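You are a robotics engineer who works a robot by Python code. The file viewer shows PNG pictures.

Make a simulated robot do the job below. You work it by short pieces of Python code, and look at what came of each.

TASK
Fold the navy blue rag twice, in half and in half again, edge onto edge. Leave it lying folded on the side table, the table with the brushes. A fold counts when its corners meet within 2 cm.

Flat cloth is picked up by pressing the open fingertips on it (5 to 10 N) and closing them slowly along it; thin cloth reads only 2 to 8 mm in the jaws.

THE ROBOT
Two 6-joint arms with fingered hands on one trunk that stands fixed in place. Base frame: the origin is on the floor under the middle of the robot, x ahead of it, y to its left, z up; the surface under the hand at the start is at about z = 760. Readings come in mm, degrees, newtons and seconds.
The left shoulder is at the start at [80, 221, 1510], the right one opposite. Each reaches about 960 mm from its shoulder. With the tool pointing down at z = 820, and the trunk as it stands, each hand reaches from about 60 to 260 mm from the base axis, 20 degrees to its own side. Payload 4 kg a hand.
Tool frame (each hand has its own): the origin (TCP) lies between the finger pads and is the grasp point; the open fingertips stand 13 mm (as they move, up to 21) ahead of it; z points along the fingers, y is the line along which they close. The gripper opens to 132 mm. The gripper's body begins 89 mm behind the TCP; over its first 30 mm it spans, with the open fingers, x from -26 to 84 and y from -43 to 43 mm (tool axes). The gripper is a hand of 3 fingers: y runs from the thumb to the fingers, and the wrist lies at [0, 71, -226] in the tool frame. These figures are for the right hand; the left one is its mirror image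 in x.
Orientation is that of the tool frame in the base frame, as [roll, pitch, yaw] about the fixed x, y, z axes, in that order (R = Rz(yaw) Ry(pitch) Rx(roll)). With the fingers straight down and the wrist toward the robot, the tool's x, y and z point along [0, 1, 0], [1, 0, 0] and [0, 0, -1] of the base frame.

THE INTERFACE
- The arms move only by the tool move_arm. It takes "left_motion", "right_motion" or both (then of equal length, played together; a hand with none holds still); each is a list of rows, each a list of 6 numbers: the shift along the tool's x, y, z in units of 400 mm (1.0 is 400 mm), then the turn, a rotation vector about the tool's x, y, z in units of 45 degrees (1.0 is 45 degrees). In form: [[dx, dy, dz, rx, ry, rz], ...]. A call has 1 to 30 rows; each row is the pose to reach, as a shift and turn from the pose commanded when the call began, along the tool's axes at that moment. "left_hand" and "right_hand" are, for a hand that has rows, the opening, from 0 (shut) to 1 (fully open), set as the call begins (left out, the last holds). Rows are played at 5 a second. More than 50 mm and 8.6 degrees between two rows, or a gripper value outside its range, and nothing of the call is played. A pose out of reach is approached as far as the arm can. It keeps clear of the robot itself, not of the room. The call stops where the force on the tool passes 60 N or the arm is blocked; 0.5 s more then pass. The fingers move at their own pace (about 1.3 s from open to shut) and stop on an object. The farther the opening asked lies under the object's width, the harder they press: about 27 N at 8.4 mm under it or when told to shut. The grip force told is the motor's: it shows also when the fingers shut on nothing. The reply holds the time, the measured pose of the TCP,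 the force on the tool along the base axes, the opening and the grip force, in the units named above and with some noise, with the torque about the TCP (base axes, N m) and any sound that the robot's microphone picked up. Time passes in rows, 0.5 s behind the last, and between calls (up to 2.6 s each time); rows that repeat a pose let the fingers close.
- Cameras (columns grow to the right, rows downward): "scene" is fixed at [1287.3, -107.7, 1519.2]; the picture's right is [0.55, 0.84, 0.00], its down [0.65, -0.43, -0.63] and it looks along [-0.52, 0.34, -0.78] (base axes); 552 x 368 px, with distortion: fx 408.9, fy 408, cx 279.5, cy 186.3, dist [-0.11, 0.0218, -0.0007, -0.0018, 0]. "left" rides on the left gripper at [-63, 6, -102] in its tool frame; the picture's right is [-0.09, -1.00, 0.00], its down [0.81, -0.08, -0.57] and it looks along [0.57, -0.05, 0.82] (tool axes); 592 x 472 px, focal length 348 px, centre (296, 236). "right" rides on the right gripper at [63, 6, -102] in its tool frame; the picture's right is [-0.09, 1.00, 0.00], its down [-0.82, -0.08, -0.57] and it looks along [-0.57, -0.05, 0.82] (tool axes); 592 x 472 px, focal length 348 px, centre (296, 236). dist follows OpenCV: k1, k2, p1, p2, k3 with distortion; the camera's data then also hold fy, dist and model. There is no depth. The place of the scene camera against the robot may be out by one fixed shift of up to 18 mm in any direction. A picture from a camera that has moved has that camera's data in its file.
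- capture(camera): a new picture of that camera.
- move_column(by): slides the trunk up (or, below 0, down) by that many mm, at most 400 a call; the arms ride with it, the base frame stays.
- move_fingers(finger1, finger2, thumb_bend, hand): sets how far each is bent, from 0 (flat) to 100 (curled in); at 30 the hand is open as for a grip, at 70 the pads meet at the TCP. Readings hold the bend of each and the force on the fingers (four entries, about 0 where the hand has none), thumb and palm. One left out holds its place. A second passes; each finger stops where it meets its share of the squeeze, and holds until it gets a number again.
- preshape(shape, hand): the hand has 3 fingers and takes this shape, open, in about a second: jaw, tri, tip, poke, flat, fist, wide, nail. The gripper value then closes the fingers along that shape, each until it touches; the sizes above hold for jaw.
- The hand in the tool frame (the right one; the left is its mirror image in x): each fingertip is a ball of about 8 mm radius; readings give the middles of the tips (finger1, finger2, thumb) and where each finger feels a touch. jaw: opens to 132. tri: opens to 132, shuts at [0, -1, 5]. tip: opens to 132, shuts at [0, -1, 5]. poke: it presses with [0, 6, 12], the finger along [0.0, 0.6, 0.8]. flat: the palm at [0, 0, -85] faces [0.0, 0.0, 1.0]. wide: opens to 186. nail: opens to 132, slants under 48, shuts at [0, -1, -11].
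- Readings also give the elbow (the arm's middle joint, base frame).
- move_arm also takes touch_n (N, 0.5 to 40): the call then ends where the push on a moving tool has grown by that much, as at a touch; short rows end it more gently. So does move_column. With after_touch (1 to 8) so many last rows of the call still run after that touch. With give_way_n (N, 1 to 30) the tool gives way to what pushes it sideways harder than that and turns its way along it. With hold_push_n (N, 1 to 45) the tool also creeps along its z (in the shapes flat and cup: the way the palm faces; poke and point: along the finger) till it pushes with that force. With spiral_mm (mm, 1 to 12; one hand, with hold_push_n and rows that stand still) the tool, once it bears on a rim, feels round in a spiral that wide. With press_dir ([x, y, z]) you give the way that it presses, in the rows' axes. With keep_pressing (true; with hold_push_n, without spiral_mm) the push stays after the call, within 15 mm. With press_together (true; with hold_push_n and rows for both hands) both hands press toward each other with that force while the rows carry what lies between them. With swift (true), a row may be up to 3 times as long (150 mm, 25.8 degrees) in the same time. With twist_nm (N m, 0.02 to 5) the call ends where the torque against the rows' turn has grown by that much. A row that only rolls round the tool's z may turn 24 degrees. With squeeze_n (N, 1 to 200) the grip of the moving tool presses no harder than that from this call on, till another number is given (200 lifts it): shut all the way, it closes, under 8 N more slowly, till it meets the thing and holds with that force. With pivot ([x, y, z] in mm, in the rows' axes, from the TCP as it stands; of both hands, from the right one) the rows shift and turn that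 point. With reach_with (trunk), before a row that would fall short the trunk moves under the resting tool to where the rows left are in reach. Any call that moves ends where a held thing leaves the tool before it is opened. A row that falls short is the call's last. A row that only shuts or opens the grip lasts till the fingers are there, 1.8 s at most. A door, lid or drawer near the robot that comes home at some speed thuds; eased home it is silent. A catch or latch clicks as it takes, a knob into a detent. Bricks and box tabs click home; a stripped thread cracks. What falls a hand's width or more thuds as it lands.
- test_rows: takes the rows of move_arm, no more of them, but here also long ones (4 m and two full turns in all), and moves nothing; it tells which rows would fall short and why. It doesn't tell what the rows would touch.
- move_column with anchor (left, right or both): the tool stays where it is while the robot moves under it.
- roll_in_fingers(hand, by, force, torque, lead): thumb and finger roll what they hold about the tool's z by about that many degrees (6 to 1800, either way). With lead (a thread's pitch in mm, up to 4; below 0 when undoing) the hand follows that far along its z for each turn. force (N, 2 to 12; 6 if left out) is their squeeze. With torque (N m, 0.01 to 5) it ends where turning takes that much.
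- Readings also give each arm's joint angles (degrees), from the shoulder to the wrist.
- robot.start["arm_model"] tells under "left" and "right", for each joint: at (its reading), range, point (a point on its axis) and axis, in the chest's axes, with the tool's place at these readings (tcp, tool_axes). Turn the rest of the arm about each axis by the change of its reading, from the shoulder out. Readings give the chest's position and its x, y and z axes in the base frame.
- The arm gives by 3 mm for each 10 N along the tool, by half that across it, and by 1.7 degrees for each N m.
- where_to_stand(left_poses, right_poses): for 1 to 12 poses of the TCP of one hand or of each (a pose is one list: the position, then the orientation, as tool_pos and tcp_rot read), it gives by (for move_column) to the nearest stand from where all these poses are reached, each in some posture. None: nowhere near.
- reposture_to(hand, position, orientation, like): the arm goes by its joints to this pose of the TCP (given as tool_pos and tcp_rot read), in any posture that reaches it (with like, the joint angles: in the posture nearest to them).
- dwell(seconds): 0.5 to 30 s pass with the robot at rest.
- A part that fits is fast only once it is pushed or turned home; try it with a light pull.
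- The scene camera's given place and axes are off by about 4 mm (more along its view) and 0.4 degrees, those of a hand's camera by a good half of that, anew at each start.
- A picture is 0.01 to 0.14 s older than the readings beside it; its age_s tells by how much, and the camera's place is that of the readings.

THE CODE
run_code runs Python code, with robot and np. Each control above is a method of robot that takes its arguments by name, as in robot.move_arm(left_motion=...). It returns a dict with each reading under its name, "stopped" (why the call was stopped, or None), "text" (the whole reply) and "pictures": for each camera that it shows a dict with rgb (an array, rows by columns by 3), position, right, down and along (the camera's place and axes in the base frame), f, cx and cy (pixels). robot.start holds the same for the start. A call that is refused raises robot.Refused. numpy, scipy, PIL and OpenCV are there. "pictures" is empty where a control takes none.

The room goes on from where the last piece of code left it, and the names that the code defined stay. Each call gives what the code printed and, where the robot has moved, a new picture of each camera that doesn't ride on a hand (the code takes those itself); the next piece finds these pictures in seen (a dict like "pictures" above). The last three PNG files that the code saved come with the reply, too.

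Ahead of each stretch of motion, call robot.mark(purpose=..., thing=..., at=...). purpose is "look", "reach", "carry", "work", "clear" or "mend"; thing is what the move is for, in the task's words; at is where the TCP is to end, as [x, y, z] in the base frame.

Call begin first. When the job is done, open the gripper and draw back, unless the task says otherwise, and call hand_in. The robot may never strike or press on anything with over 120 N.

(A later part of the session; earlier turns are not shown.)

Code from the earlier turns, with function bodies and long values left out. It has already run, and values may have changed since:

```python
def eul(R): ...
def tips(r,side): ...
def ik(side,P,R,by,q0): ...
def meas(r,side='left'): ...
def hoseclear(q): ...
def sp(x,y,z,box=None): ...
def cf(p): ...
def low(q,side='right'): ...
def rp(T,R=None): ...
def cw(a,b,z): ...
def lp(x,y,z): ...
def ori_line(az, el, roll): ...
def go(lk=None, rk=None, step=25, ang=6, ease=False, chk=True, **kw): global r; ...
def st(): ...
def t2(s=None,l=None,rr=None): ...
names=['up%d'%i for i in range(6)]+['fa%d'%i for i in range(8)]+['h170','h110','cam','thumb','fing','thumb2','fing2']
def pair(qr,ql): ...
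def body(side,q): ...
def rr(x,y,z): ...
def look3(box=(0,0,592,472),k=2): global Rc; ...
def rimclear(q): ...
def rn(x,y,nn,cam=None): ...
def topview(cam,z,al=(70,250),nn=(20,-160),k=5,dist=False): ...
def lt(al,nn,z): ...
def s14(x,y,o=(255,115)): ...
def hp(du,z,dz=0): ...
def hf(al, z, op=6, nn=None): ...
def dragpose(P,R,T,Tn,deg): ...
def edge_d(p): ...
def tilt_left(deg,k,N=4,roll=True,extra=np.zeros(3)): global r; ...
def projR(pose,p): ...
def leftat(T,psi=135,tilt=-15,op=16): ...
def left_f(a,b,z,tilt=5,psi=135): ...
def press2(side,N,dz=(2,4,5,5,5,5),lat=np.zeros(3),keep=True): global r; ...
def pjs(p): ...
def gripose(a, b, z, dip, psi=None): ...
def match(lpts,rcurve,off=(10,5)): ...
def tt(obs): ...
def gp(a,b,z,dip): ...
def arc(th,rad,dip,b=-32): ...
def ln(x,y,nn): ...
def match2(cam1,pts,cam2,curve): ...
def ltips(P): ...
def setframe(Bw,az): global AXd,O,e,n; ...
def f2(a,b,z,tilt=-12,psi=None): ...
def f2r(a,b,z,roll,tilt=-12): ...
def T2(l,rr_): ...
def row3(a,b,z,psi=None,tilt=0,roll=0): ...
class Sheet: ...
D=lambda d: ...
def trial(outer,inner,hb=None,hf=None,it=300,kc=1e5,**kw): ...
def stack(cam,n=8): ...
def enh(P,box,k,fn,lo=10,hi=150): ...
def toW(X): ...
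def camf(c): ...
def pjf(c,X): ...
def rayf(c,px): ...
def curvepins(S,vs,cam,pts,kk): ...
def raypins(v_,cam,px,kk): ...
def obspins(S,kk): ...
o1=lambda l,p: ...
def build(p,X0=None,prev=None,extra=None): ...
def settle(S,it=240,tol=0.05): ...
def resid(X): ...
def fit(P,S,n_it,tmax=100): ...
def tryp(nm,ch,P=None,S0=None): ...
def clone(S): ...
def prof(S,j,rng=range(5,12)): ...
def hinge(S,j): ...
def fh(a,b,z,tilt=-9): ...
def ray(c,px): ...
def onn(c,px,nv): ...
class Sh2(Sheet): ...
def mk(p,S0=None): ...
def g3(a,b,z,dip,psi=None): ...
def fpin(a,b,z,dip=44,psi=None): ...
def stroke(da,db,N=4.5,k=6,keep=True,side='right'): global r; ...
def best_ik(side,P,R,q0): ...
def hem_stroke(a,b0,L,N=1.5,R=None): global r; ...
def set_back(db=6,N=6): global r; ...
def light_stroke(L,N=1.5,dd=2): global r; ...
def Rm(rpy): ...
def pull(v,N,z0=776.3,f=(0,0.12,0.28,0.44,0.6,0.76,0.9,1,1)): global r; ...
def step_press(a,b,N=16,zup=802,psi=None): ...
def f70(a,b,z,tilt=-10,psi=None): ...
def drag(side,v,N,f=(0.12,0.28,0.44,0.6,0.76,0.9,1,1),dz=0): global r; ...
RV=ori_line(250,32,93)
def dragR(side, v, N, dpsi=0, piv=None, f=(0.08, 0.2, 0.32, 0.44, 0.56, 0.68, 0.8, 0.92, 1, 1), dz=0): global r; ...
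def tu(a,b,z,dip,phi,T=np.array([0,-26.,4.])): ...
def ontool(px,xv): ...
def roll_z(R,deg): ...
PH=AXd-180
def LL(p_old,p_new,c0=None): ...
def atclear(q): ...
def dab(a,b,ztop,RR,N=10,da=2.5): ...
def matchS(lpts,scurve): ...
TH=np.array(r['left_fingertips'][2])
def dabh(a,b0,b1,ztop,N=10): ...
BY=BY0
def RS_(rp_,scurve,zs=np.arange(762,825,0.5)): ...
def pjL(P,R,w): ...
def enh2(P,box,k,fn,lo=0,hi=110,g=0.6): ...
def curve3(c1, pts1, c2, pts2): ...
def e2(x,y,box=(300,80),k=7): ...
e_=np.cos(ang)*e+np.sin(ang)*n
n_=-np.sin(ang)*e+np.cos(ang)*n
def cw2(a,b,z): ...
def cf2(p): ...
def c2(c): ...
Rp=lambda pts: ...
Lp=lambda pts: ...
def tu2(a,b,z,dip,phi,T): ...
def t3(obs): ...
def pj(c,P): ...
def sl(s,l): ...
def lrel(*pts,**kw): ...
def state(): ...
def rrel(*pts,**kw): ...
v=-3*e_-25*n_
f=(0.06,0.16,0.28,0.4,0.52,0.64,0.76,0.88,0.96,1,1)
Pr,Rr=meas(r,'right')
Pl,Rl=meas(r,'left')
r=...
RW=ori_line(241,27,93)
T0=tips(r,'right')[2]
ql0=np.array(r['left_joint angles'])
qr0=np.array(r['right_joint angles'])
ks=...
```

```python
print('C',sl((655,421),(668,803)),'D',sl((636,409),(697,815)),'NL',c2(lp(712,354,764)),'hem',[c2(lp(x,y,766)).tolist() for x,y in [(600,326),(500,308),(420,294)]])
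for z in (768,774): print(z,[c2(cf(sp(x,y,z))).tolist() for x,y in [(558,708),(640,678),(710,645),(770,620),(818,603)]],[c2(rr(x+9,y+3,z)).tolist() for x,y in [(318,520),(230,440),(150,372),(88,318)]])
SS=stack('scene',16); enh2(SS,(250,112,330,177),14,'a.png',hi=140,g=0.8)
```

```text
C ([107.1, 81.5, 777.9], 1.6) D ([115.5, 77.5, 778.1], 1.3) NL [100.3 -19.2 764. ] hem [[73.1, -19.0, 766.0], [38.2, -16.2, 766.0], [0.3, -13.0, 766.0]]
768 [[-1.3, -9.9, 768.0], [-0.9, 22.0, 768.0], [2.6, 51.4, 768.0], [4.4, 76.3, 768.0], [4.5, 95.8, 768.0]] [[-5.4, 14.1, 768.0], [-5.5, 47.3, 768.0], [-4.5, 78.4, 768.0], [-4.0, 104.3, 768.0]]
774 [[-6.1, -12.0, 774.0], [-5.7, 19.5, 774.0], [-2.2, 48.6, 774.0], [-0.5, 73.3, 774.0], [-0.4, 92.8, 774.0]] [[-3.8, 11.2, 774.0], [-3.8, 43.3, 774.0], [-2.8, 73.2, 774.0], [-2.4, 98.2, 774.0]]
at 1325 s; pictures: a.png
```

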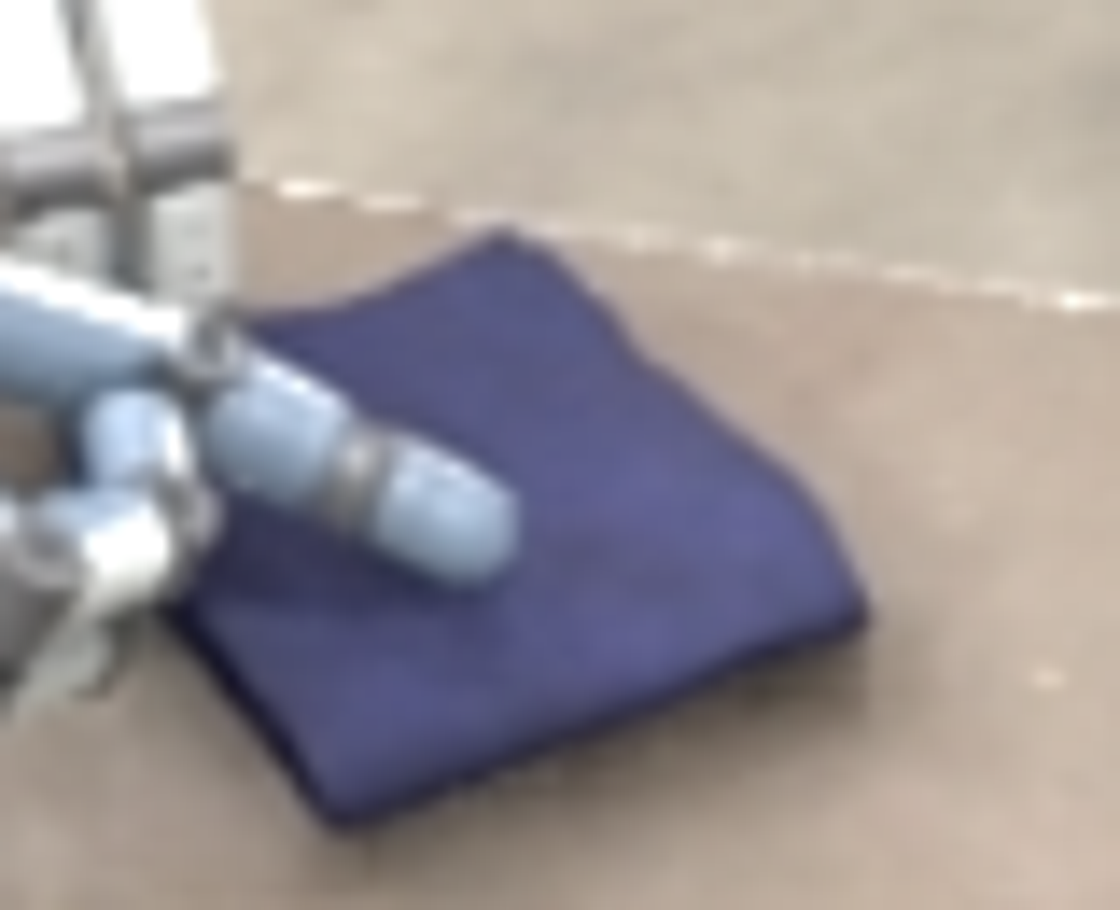

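```python
print('F',sl((818,603),None) if False else c2(t2(s=(818,603),rr=(82+9,317+3))[0]))
ql0=np.array(r['left_joint angles']); qr0=np.array(r['right_joint angles'])
def pair_all(qr,ql,k=3):
    c,rad=body('right',qr); cl,rl=body('left',ql); d=np.linalg.norm(c[:,None]-cl[None],axis=2)-rad[:,None]-rl[None]
    idx=np.argsort(d.ravel())[:k]; return [(round(d.ravel()[i]),names[i//d.shape[1]],names[i%d.shape[1]]) for i in idx]
for az,el in ((239,27),(241,27),(241,22),(243,22)):
  for b in (44,52,60):
    RR=ori_line(az,el,93)
    q,e2_=ik('right',*rp(cw2(8,b,775),RR),BY,qr0); print(az,el,b,round(e2_,1),pair_all(q,ql0),rimclear(q),hoseclear(q)[0],atclear(q))
```

```text
F [ -0.9  93.4 777. ]
239 27 44 0.0 [(9, 'h110', 'fing2'), (14, 'h110', 'fing'), (24, 'thumb2', 'fing')] 59 96 64
239 27 52 0.4 [(3, 'h110', 'fing2'), (9, 'h110', 'fing'), (27, 'thumb2', 'fing')] 60 90 69
239 27 60 4.9 [(-3, 'h110', 'fing2'), (5, 'h110', 'fing'), (28, 'thumb2', 'fing')] 63 94 75
241 27 44 0.0 [(13, 'h110', 'fing2'), (17, 'h110', 'fing'), (25, 'thumb2', 'fing')] 60 84 62
241 27 52 4.0 [(6, 'h110', 'fing2'), (13, 'h110', 'fing'), (25, 'thumb2', 'fing')] 62 85 68
241 27 60 8.3 [(0, 'h110', 'fing2'), (9, 'h110', 'fing'), (25, 'thumb2', 'fing')] 65 89 75
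241 22 44 2.9 [(15, 'h110', 'fing'), (15, 'h110', 'fing2'), (21, 'thumb2', 'fing')] 39 85 60
241 22 52 7.0 [(9, 'h110', 'fing2'), (10, 'h110', 'fing'), (21, 'thumb2', 'fing')] 41 89 67
241 22 60 11.2 [(2, 'h110', 'fing2'), (6, 'h110', 'fing'), (22, 'thumb2', 'fing')] 44 92 73
243 22 44 6.9 [(18, 'h110', 'fing2'), (19, 'h110', 'fing'), (20, 'thumb2', 'fing')] 41 80 60
243 22 52 10.9 [(12, 'h110', 'fing2'), (14, 'h110', 'fing'), (19, 'thumb2', 'fing')] 44 84 66
243 22 60 15.1 [(5, 'h110', 'fing2'), (10, 'h110', 'fing'), (20, 'thumb2', 'fing')] 46 87 73
at 1325 s; pictures: none, as the robot has not moved
```

```python
RW=ori_line(240,27,93)
go(None,[rp(cw2(9,40,812),RW),rp(cw2(6.5,48,803),RW)],step=10,chk=False); print(cf2(tips(r,'right')[2]))
rrel((7,48,793),(10,48,783),step=5)
press2('right',12,dz=(2,4,6,7,7,7,7)); print(cf2(tips(r,'right')[2]))
look3()
```

```text
t 1326.1 None L [[95.1, -146.5, 787.8], [95.9, -122.9, 788.1], [95.3, -134.2, 773.1]] [-0.3, 0.3, 6.1] R thumb [15.3, -61.9, 803.5] [-0.2, 0.3, 0.1]
[  7.   45.5 803.5]
t 1328.3 None L [[95.1, -146.5, 787.8], [95.9, -122.9, 788.1], [95.3, -134.2, 773.1]] [-0.9, 0.0, 6.7] R thumb [19.5, -59.4, 783.1] [0.5, 0.3, 0.4]
R2 [10.6, 48.9, 783.1]
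t 1329.5 None L [[95.3, -146.8, 787.9], [96.2, -123.2, 788.2], [95.5, -134.5, 773.2]] [0.2, 0.4, 5.9] R thumb [17.7, -59.0, 776.5] [-0.1, -0.8, 10.4]
[  8.7  48.9 776.5]
at 1329 s; pictures: scene, b.png, c.png, a.png
```

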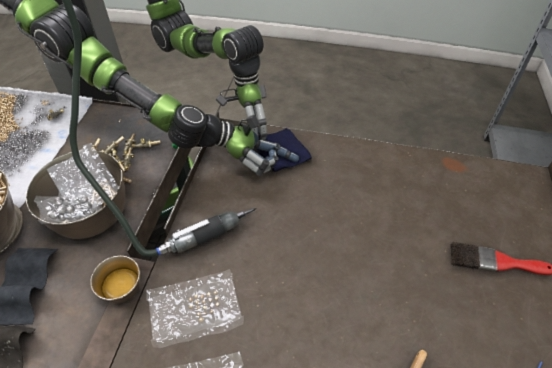

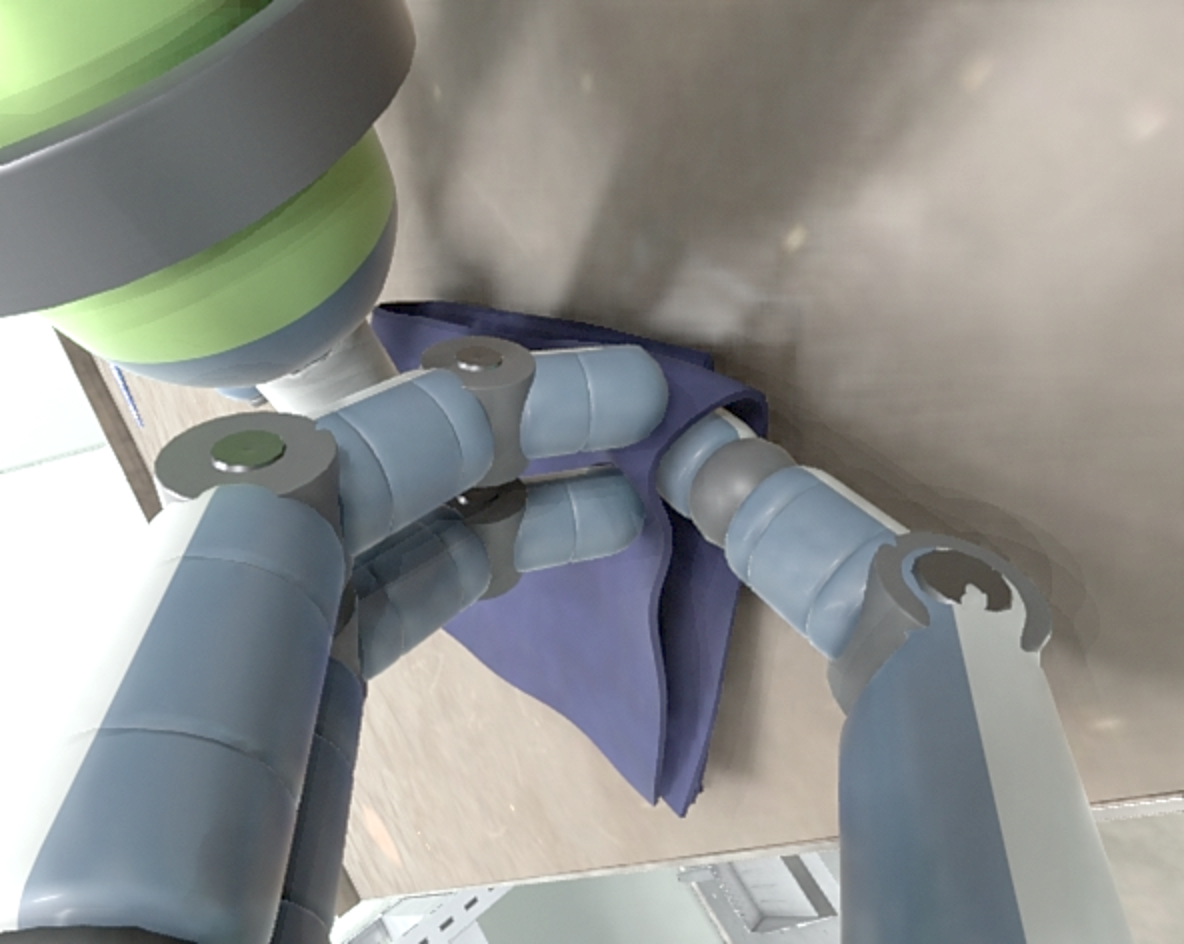

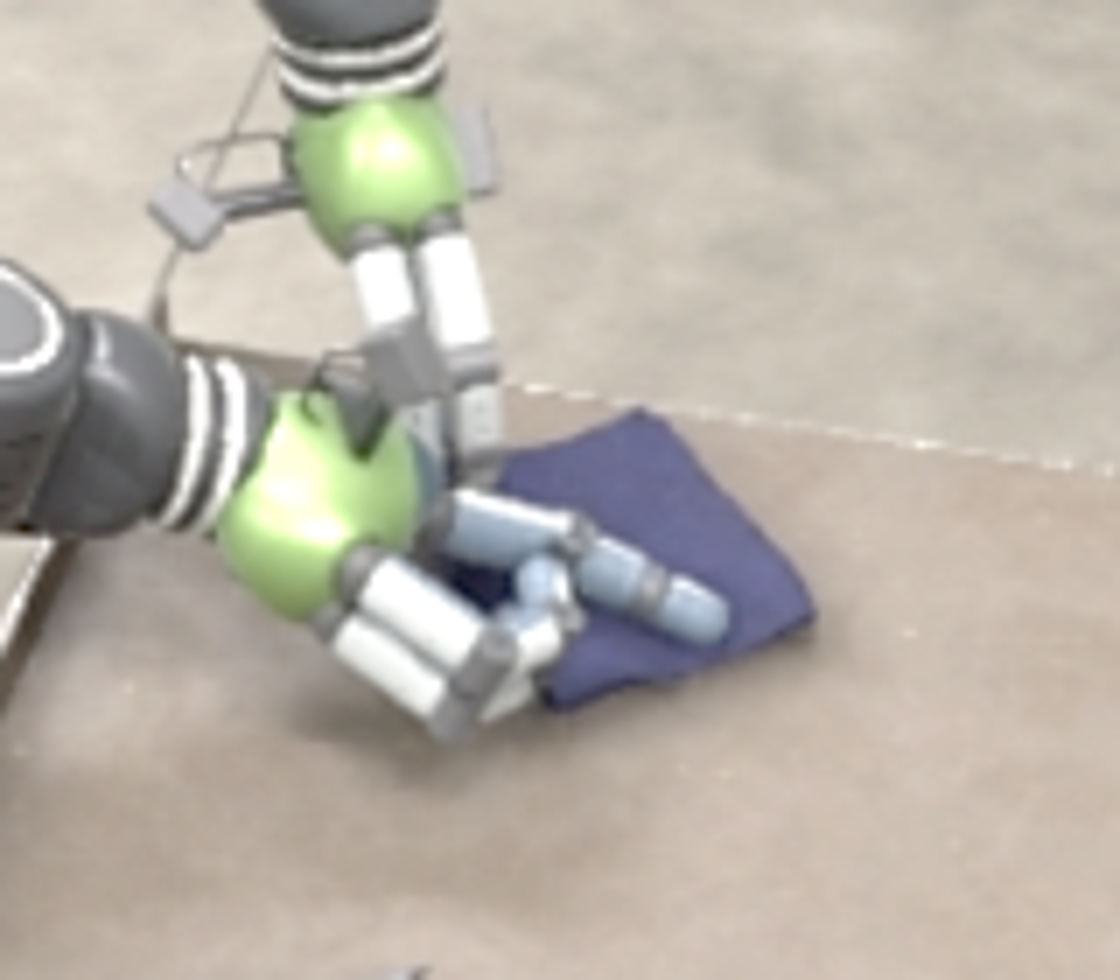

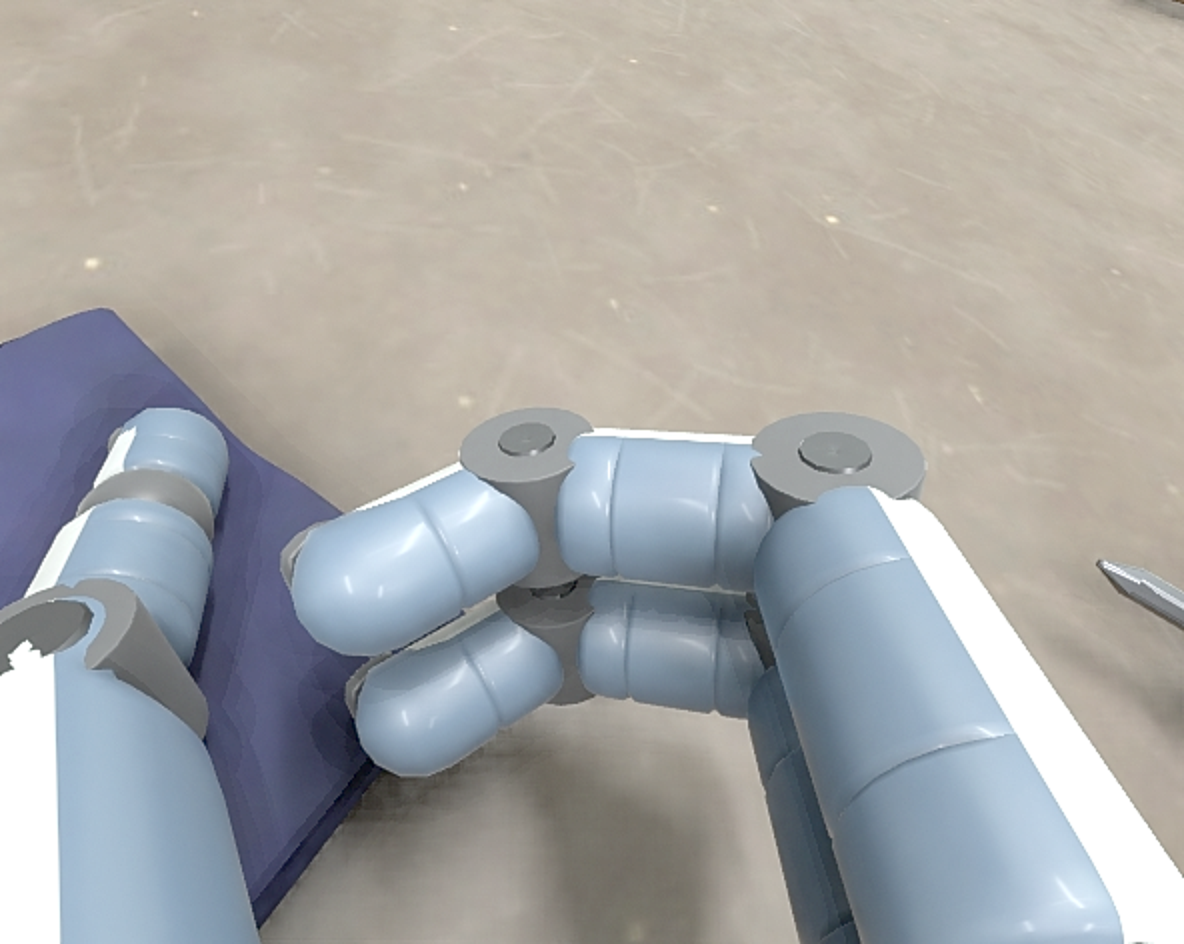

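```python
P,R=meas(r,'left')
robot.mark(purpose='clear',thing='navy blue rag',at=(P+40*e_+40*n_+np.array([0,0,35.])).round().tolist())
go([(P+np.array([0,0,15.]),R)],None,step=6,chk=False); print('L2',[cf2(t).tolist() for t in tips(r,'left')])
r=robot.move_fingers(hand='left',thumb_bend=64,finger1=74,finger2=74); print(r['left_bend'],'L2',[cf2(t).tolist() for t in tips(r,'left')]); st()
look3()
```

```text
t 1330.6 None L [[96.1, -145.7, 799.3], [97.0, -122.1, 799.6], [97.4, -134.0, 784.2]] [0.3, 0.6, -0.3] R thumb [17.6, -58.8, 776.5] [-1.5, -2.1, 12.3]
L2 [[103.4, -19.6, 799.3], [99.4, 3.6, 799.6], [102.3, -7.9, 784.2]]
[74.0, 74.0, 64.0] L2 [[98.5, -21.4, 800.0], [93.4, 2.0, 801.0], [105.5, -7.3, 782.8]]
t 1331.5 None L [[90.9, -146.4, 800.0], [90.8, -122.4, 801.0], [100.7, -134.0, 782.8]] [-0.4, 0.0, -0.6] R thumb [17.6, -58.8, 776.5] [-1.5, -1.4, 11.5]
at 1332 s; pictures: scene, b.png, c.png, a.png
```

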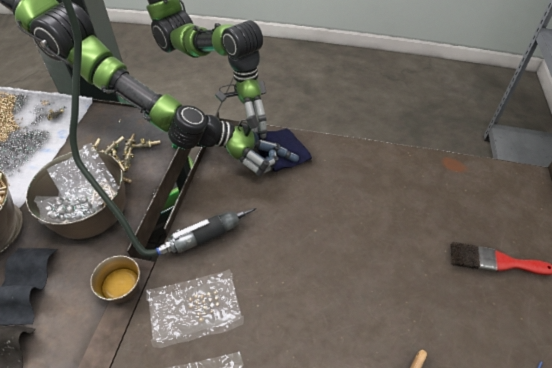

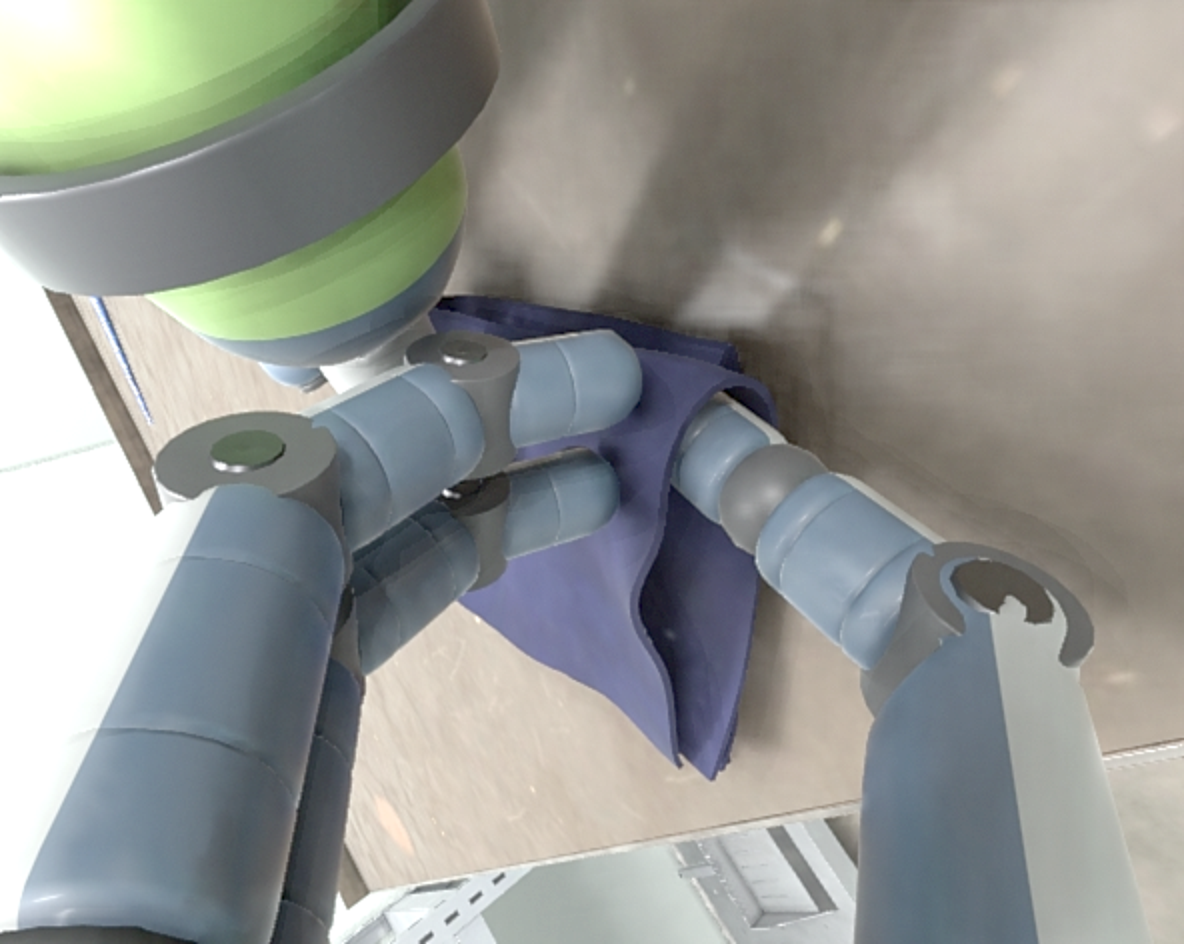

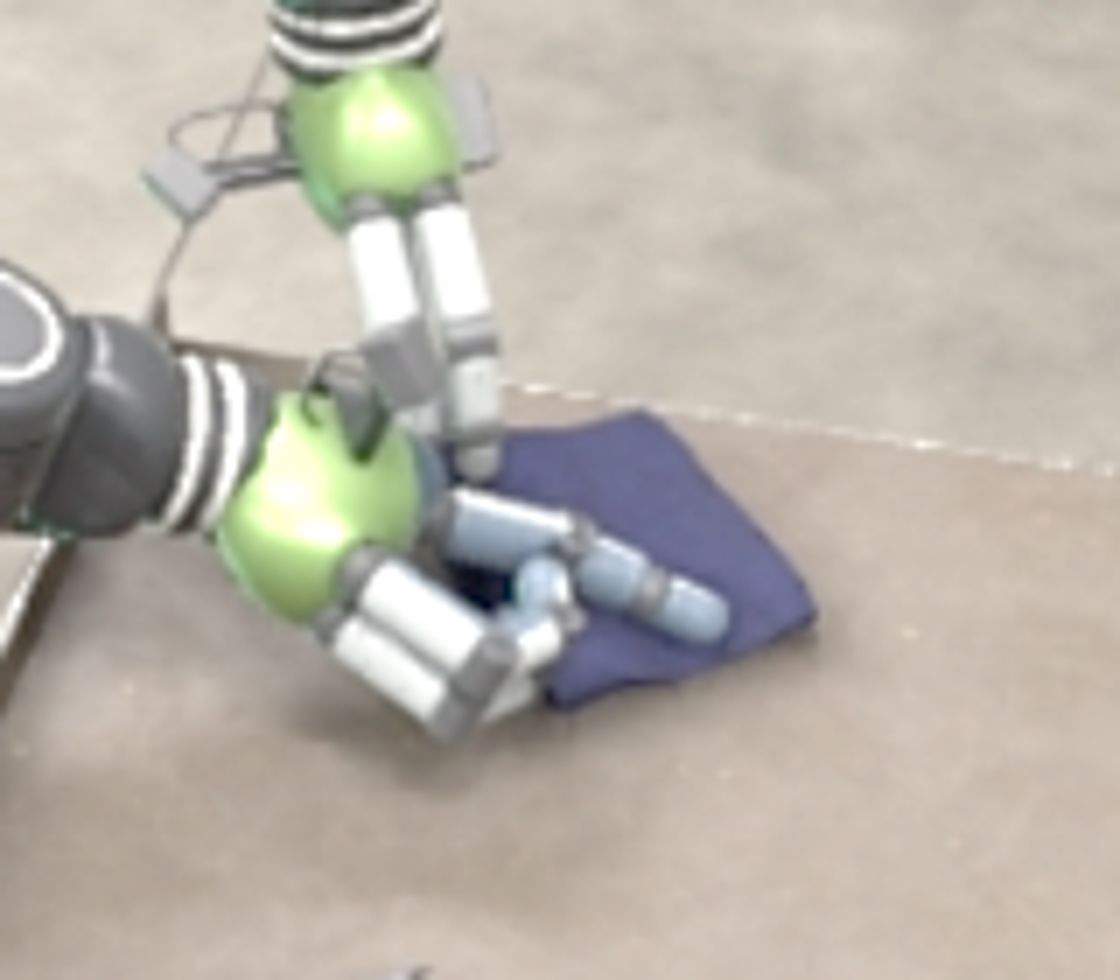

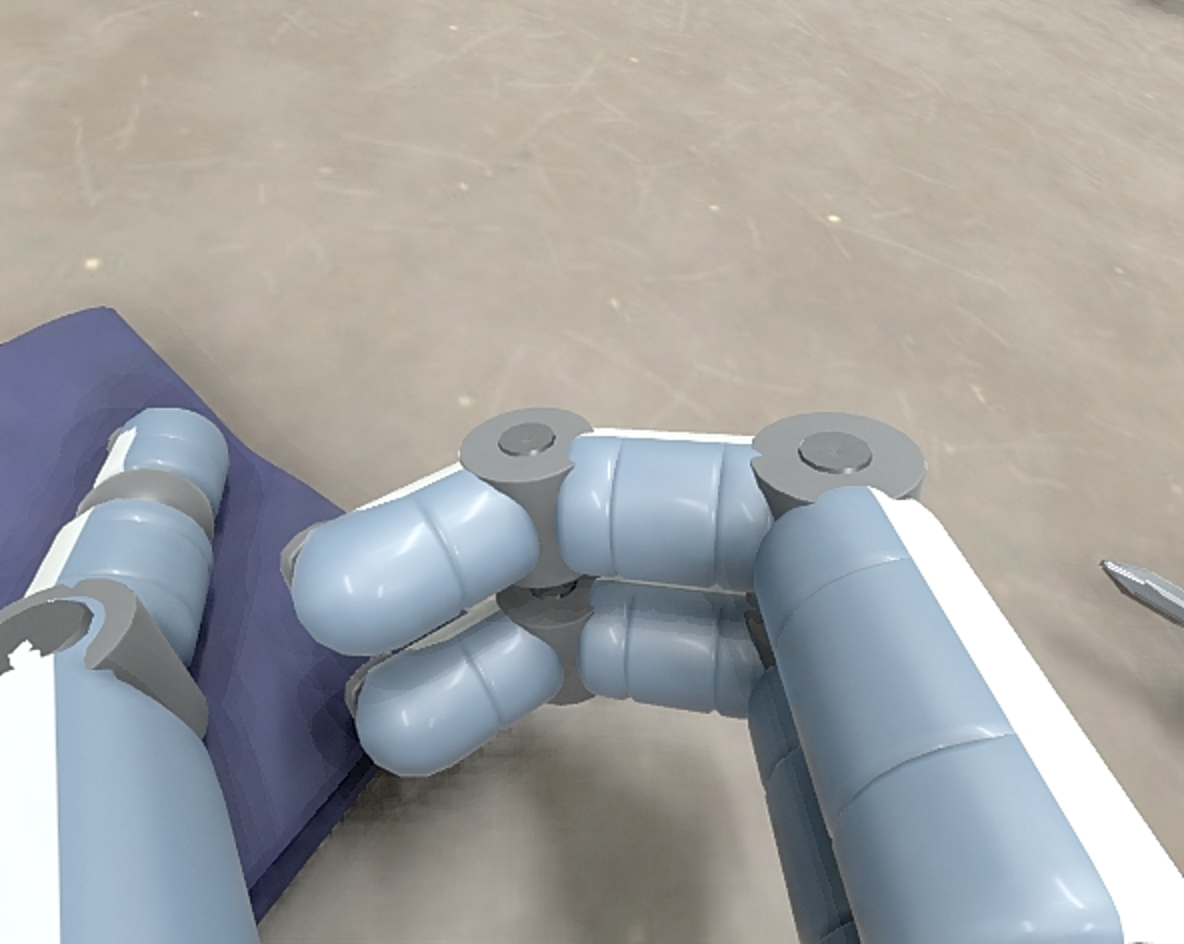

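```python
lrel((118,-4,784),(132,2,788),(140,22,802),step=9)
tgt=tu(126,-3,822,42,PH-62,TH)
LH=32
go([tu2(140,70,818,42,PH-25,TH),tgt],None,step=20,ang=8,left_hand=0.36)
look3(); L_b=stack('left',10); enh2(L_b,(300,70,440,210),7,'a.png',hi=130)
```

```text
t 1333.4 None L [[128.5, -125.7, 818.5], [129.4, -102.2, 819.2], [139.3, -113.8, 801.0]] [0.4, -0.1, -0.5] R thumb [17.5, -58.9, 776.5] [-1.0, -1.6, 11.5]
L2 [[131.0, 6.7, 818.5], [126.9, 29.8, 819.2], [139.1, 20.5, 801.0]]
rows 9 err 0.7 gap 37.0 hose 88.0 low 957.0
t 1335.8 None L [[117.5, -45.7, 869.0], [96.9, -33.9, 869.7], [128.6, -0.5, 821.9]] [0.5, -0.8, -1.2] R thumb [18.2, -58.6, 775.9] [-1.1, -0.8, 12.3]
at 1336 s; pictures: scene, b.png, c.png, a.png
```

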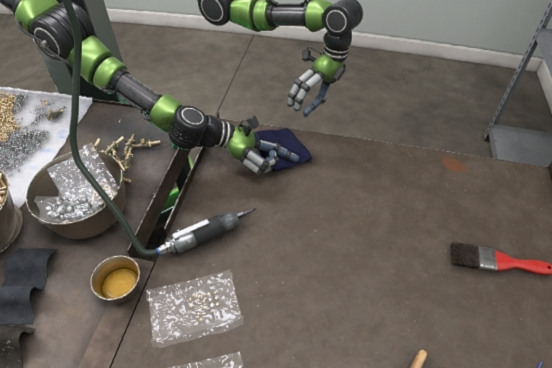

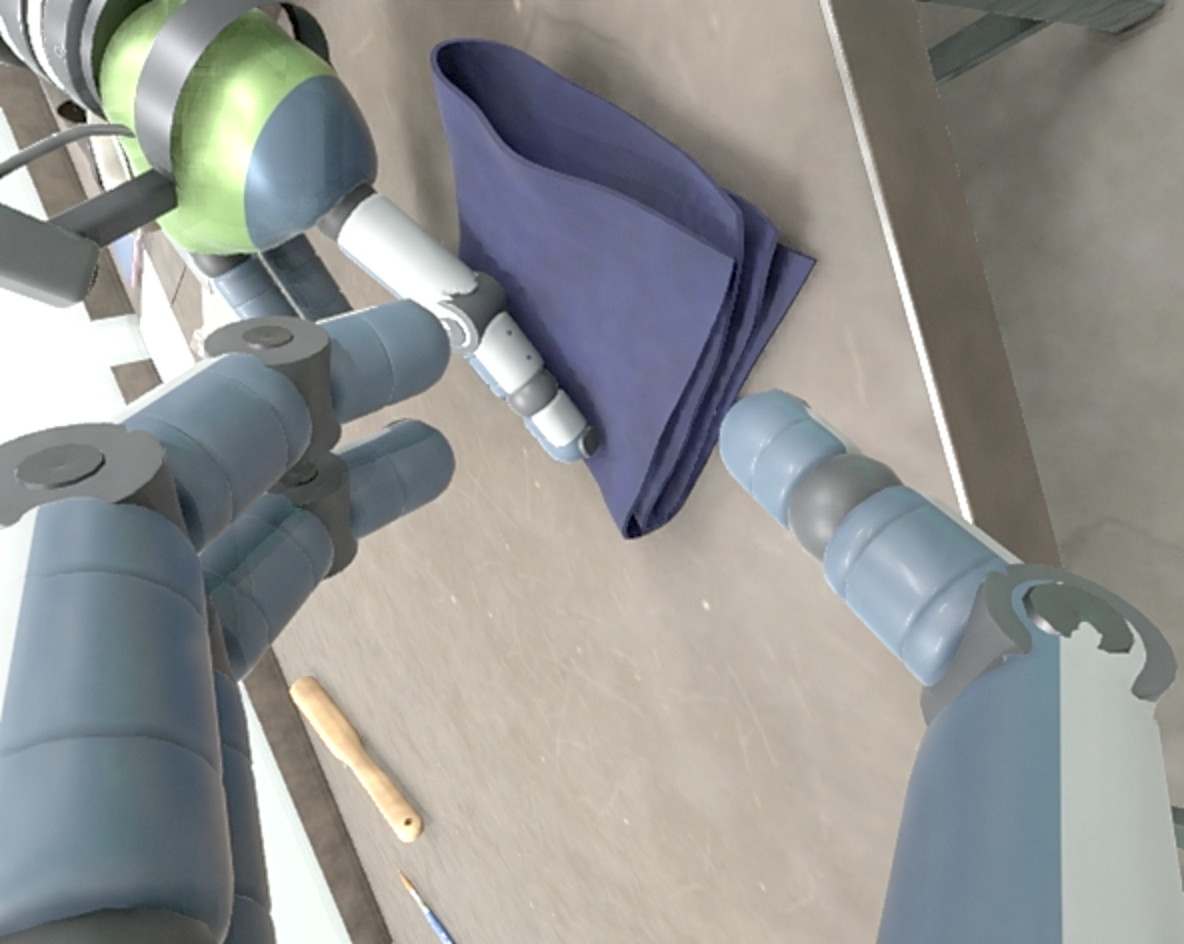

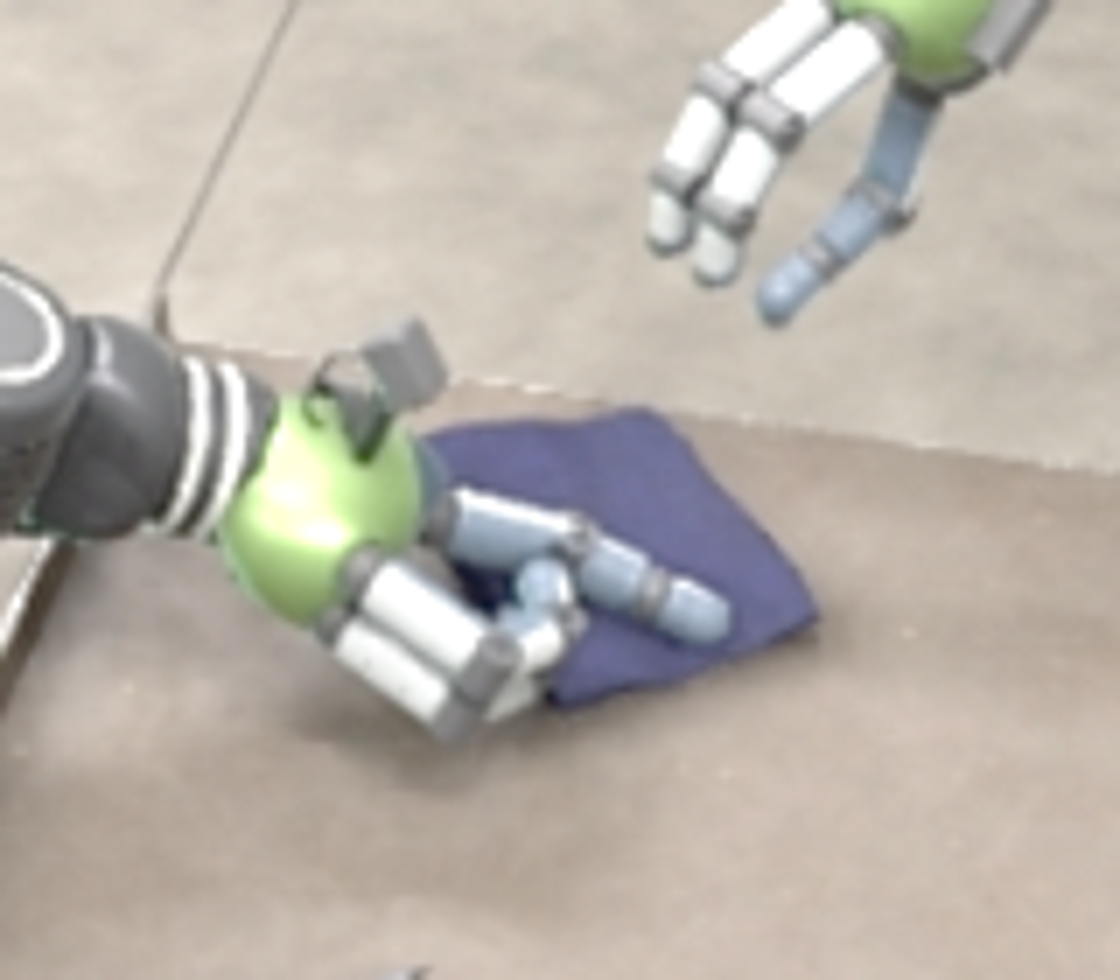

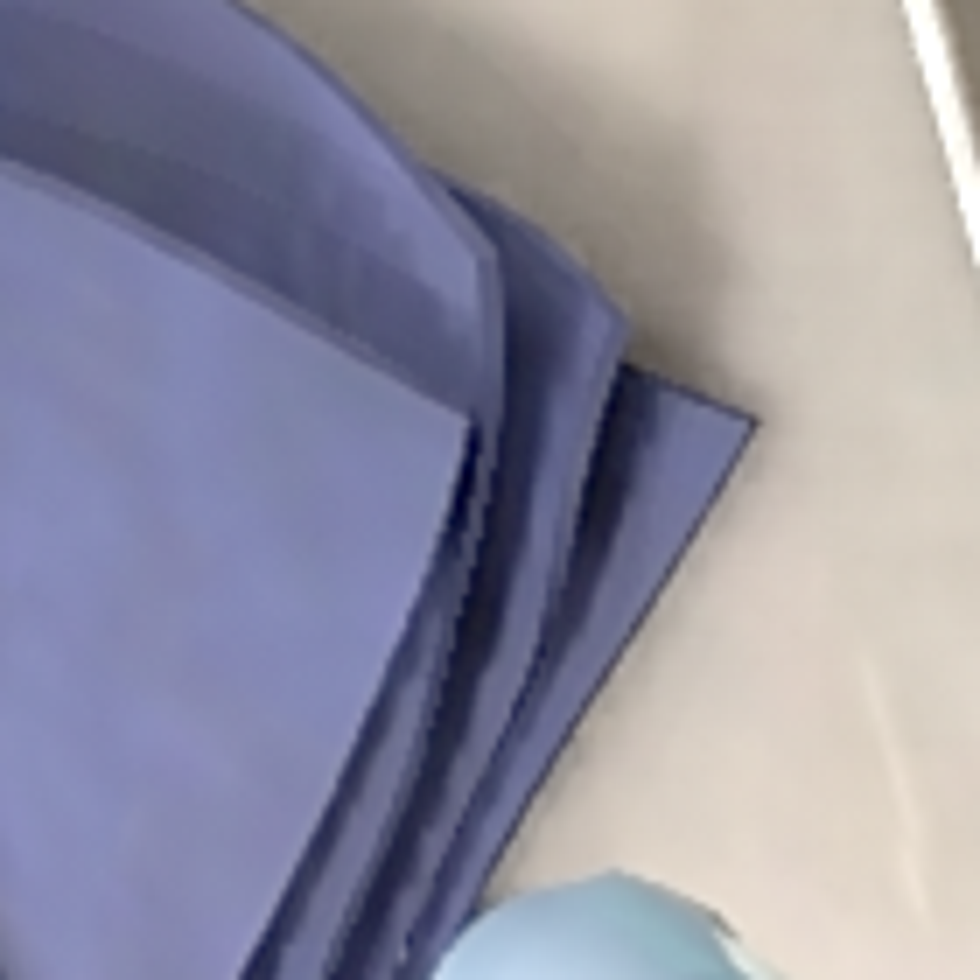

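```python
b_=(300,70)
pc,pd,pa,pb=e2(470,420,b_),e2(488,250,b_),e2(628,325,b_),e2(758,420,b_)
print('C',sl((655,413),pc),[c2(lp(*pc,z)).tolist() for z in (777,780,783)])
print('D',sl((635,408),pd),[c2(lp(*pd,z)).tolist() for z in (776,778,780)])
print('A',[c2(lp(*pa,z)).tolist() for z in (769,772)])
print('B',[c2(lp(*pb,z)).tolist() for z in (762,764)],edge_d(cw(*lp(*pb,763))))
print('NR',[c2(lp(440,43,z)).tolist() for z in (790,795)])
enh2(L_b,(290,190,380,280),11,'a.png',hi=110,g=0.55)
```

```text
C ([104.2, 81.7, 781.6], 2.2) [[100.6, 81.1, 777.0], [102.2, 82.8, 780.0], [103.9, 84.5, 783.0]]
D ([112.7, 76.6, 779.1], 1.3) [[110.6, 76.0, 776.0], [111.5, 77.2, 778.0], [112.5, 78.3, 780.0]]
A [[109.1, 84.5, 769.0], [110.5, 86.2, 772.0]]
B [[106.2, 93.6, 762.0], [107.1, 94.4, 764.0]] 19.993632864458686
NR [[102.0, -35.4, 790.0], [104.9, -27.9, 795.0]]
at 1336 s; pictures: a.png
```

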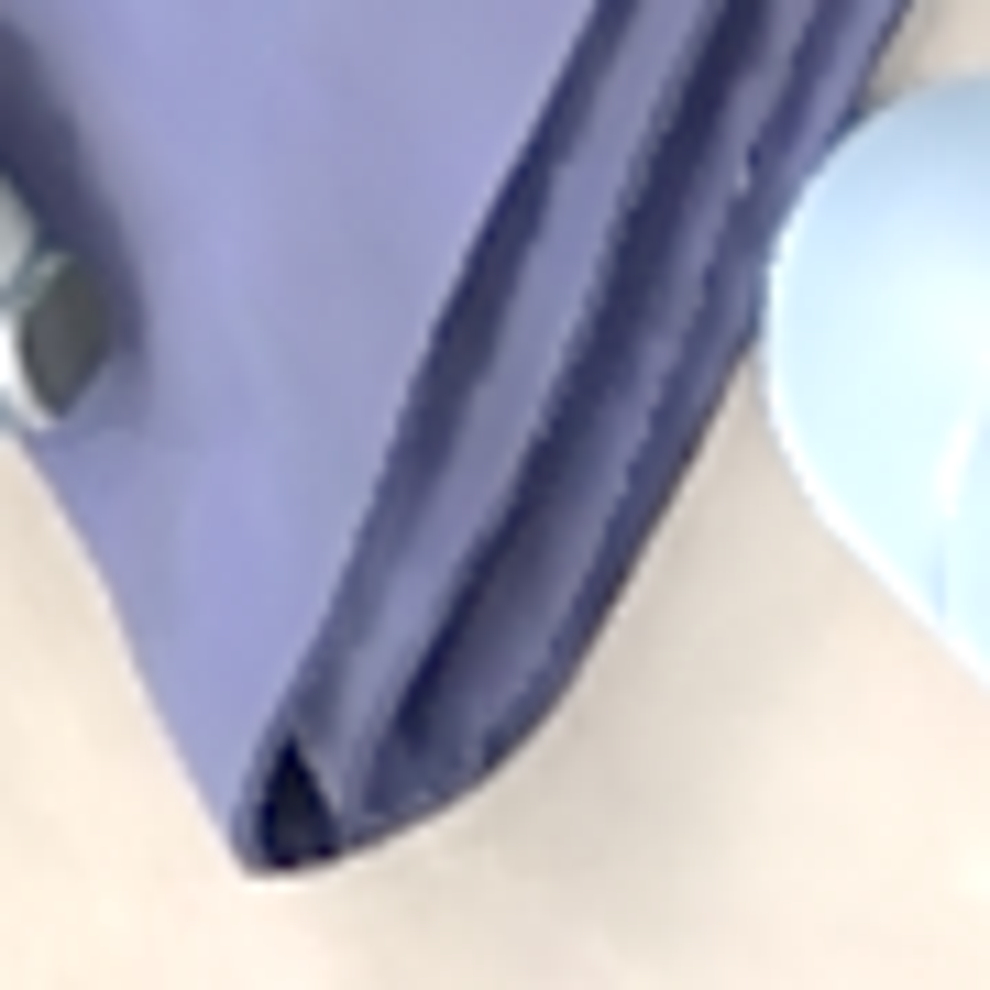

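```python
T0=tips(r,'right')[2]
tgt=rp(cw2(108,-62,830),RV)
robot.mark(purpose='clear',thing='navy blue rag',at=tgt[0].round().tolist())
ks=[rp(T0+np.array([0,0,12.]),RW),rp(T0+np.array([0,0,26.]),RW),rp(T0+np.array([0,0,50.])-3*n_,RW)]
go(None,ks,step=8,chk=False)
ok=go(None,[rp(cw2(45,-10,838),RW),tgt],step=22)
look3(); L_b=stack('left',10); enh2(L_b,(300,70,440,210),7,'a.png',hi=130)
```

```text
t 1337.7 None L [[114.8, -44.7, 866.8], [94.2, -33.0, 867.4], [125.9, 0.5, 819.7]] [0.6, 0.8, -0.1] R thumb [19.4, -62.3, 818.5] [0.7, -0.2, 0.0]
rows 7 err 0.0 gap 72.0 hose 45.0 low 853.0
t 1339.7 None L [[114.7, -44.5, 866.5], [94.1, -32.7, 867.1], [125.8, 0.7, 819.4]] [-0.5, 0.2, 0.5] R thumb [93.4, -187.2, 829.6] [0.7, 0.2, -0.2]
at 1340 s; pictures: scene, b.png, c.png, a.png
```

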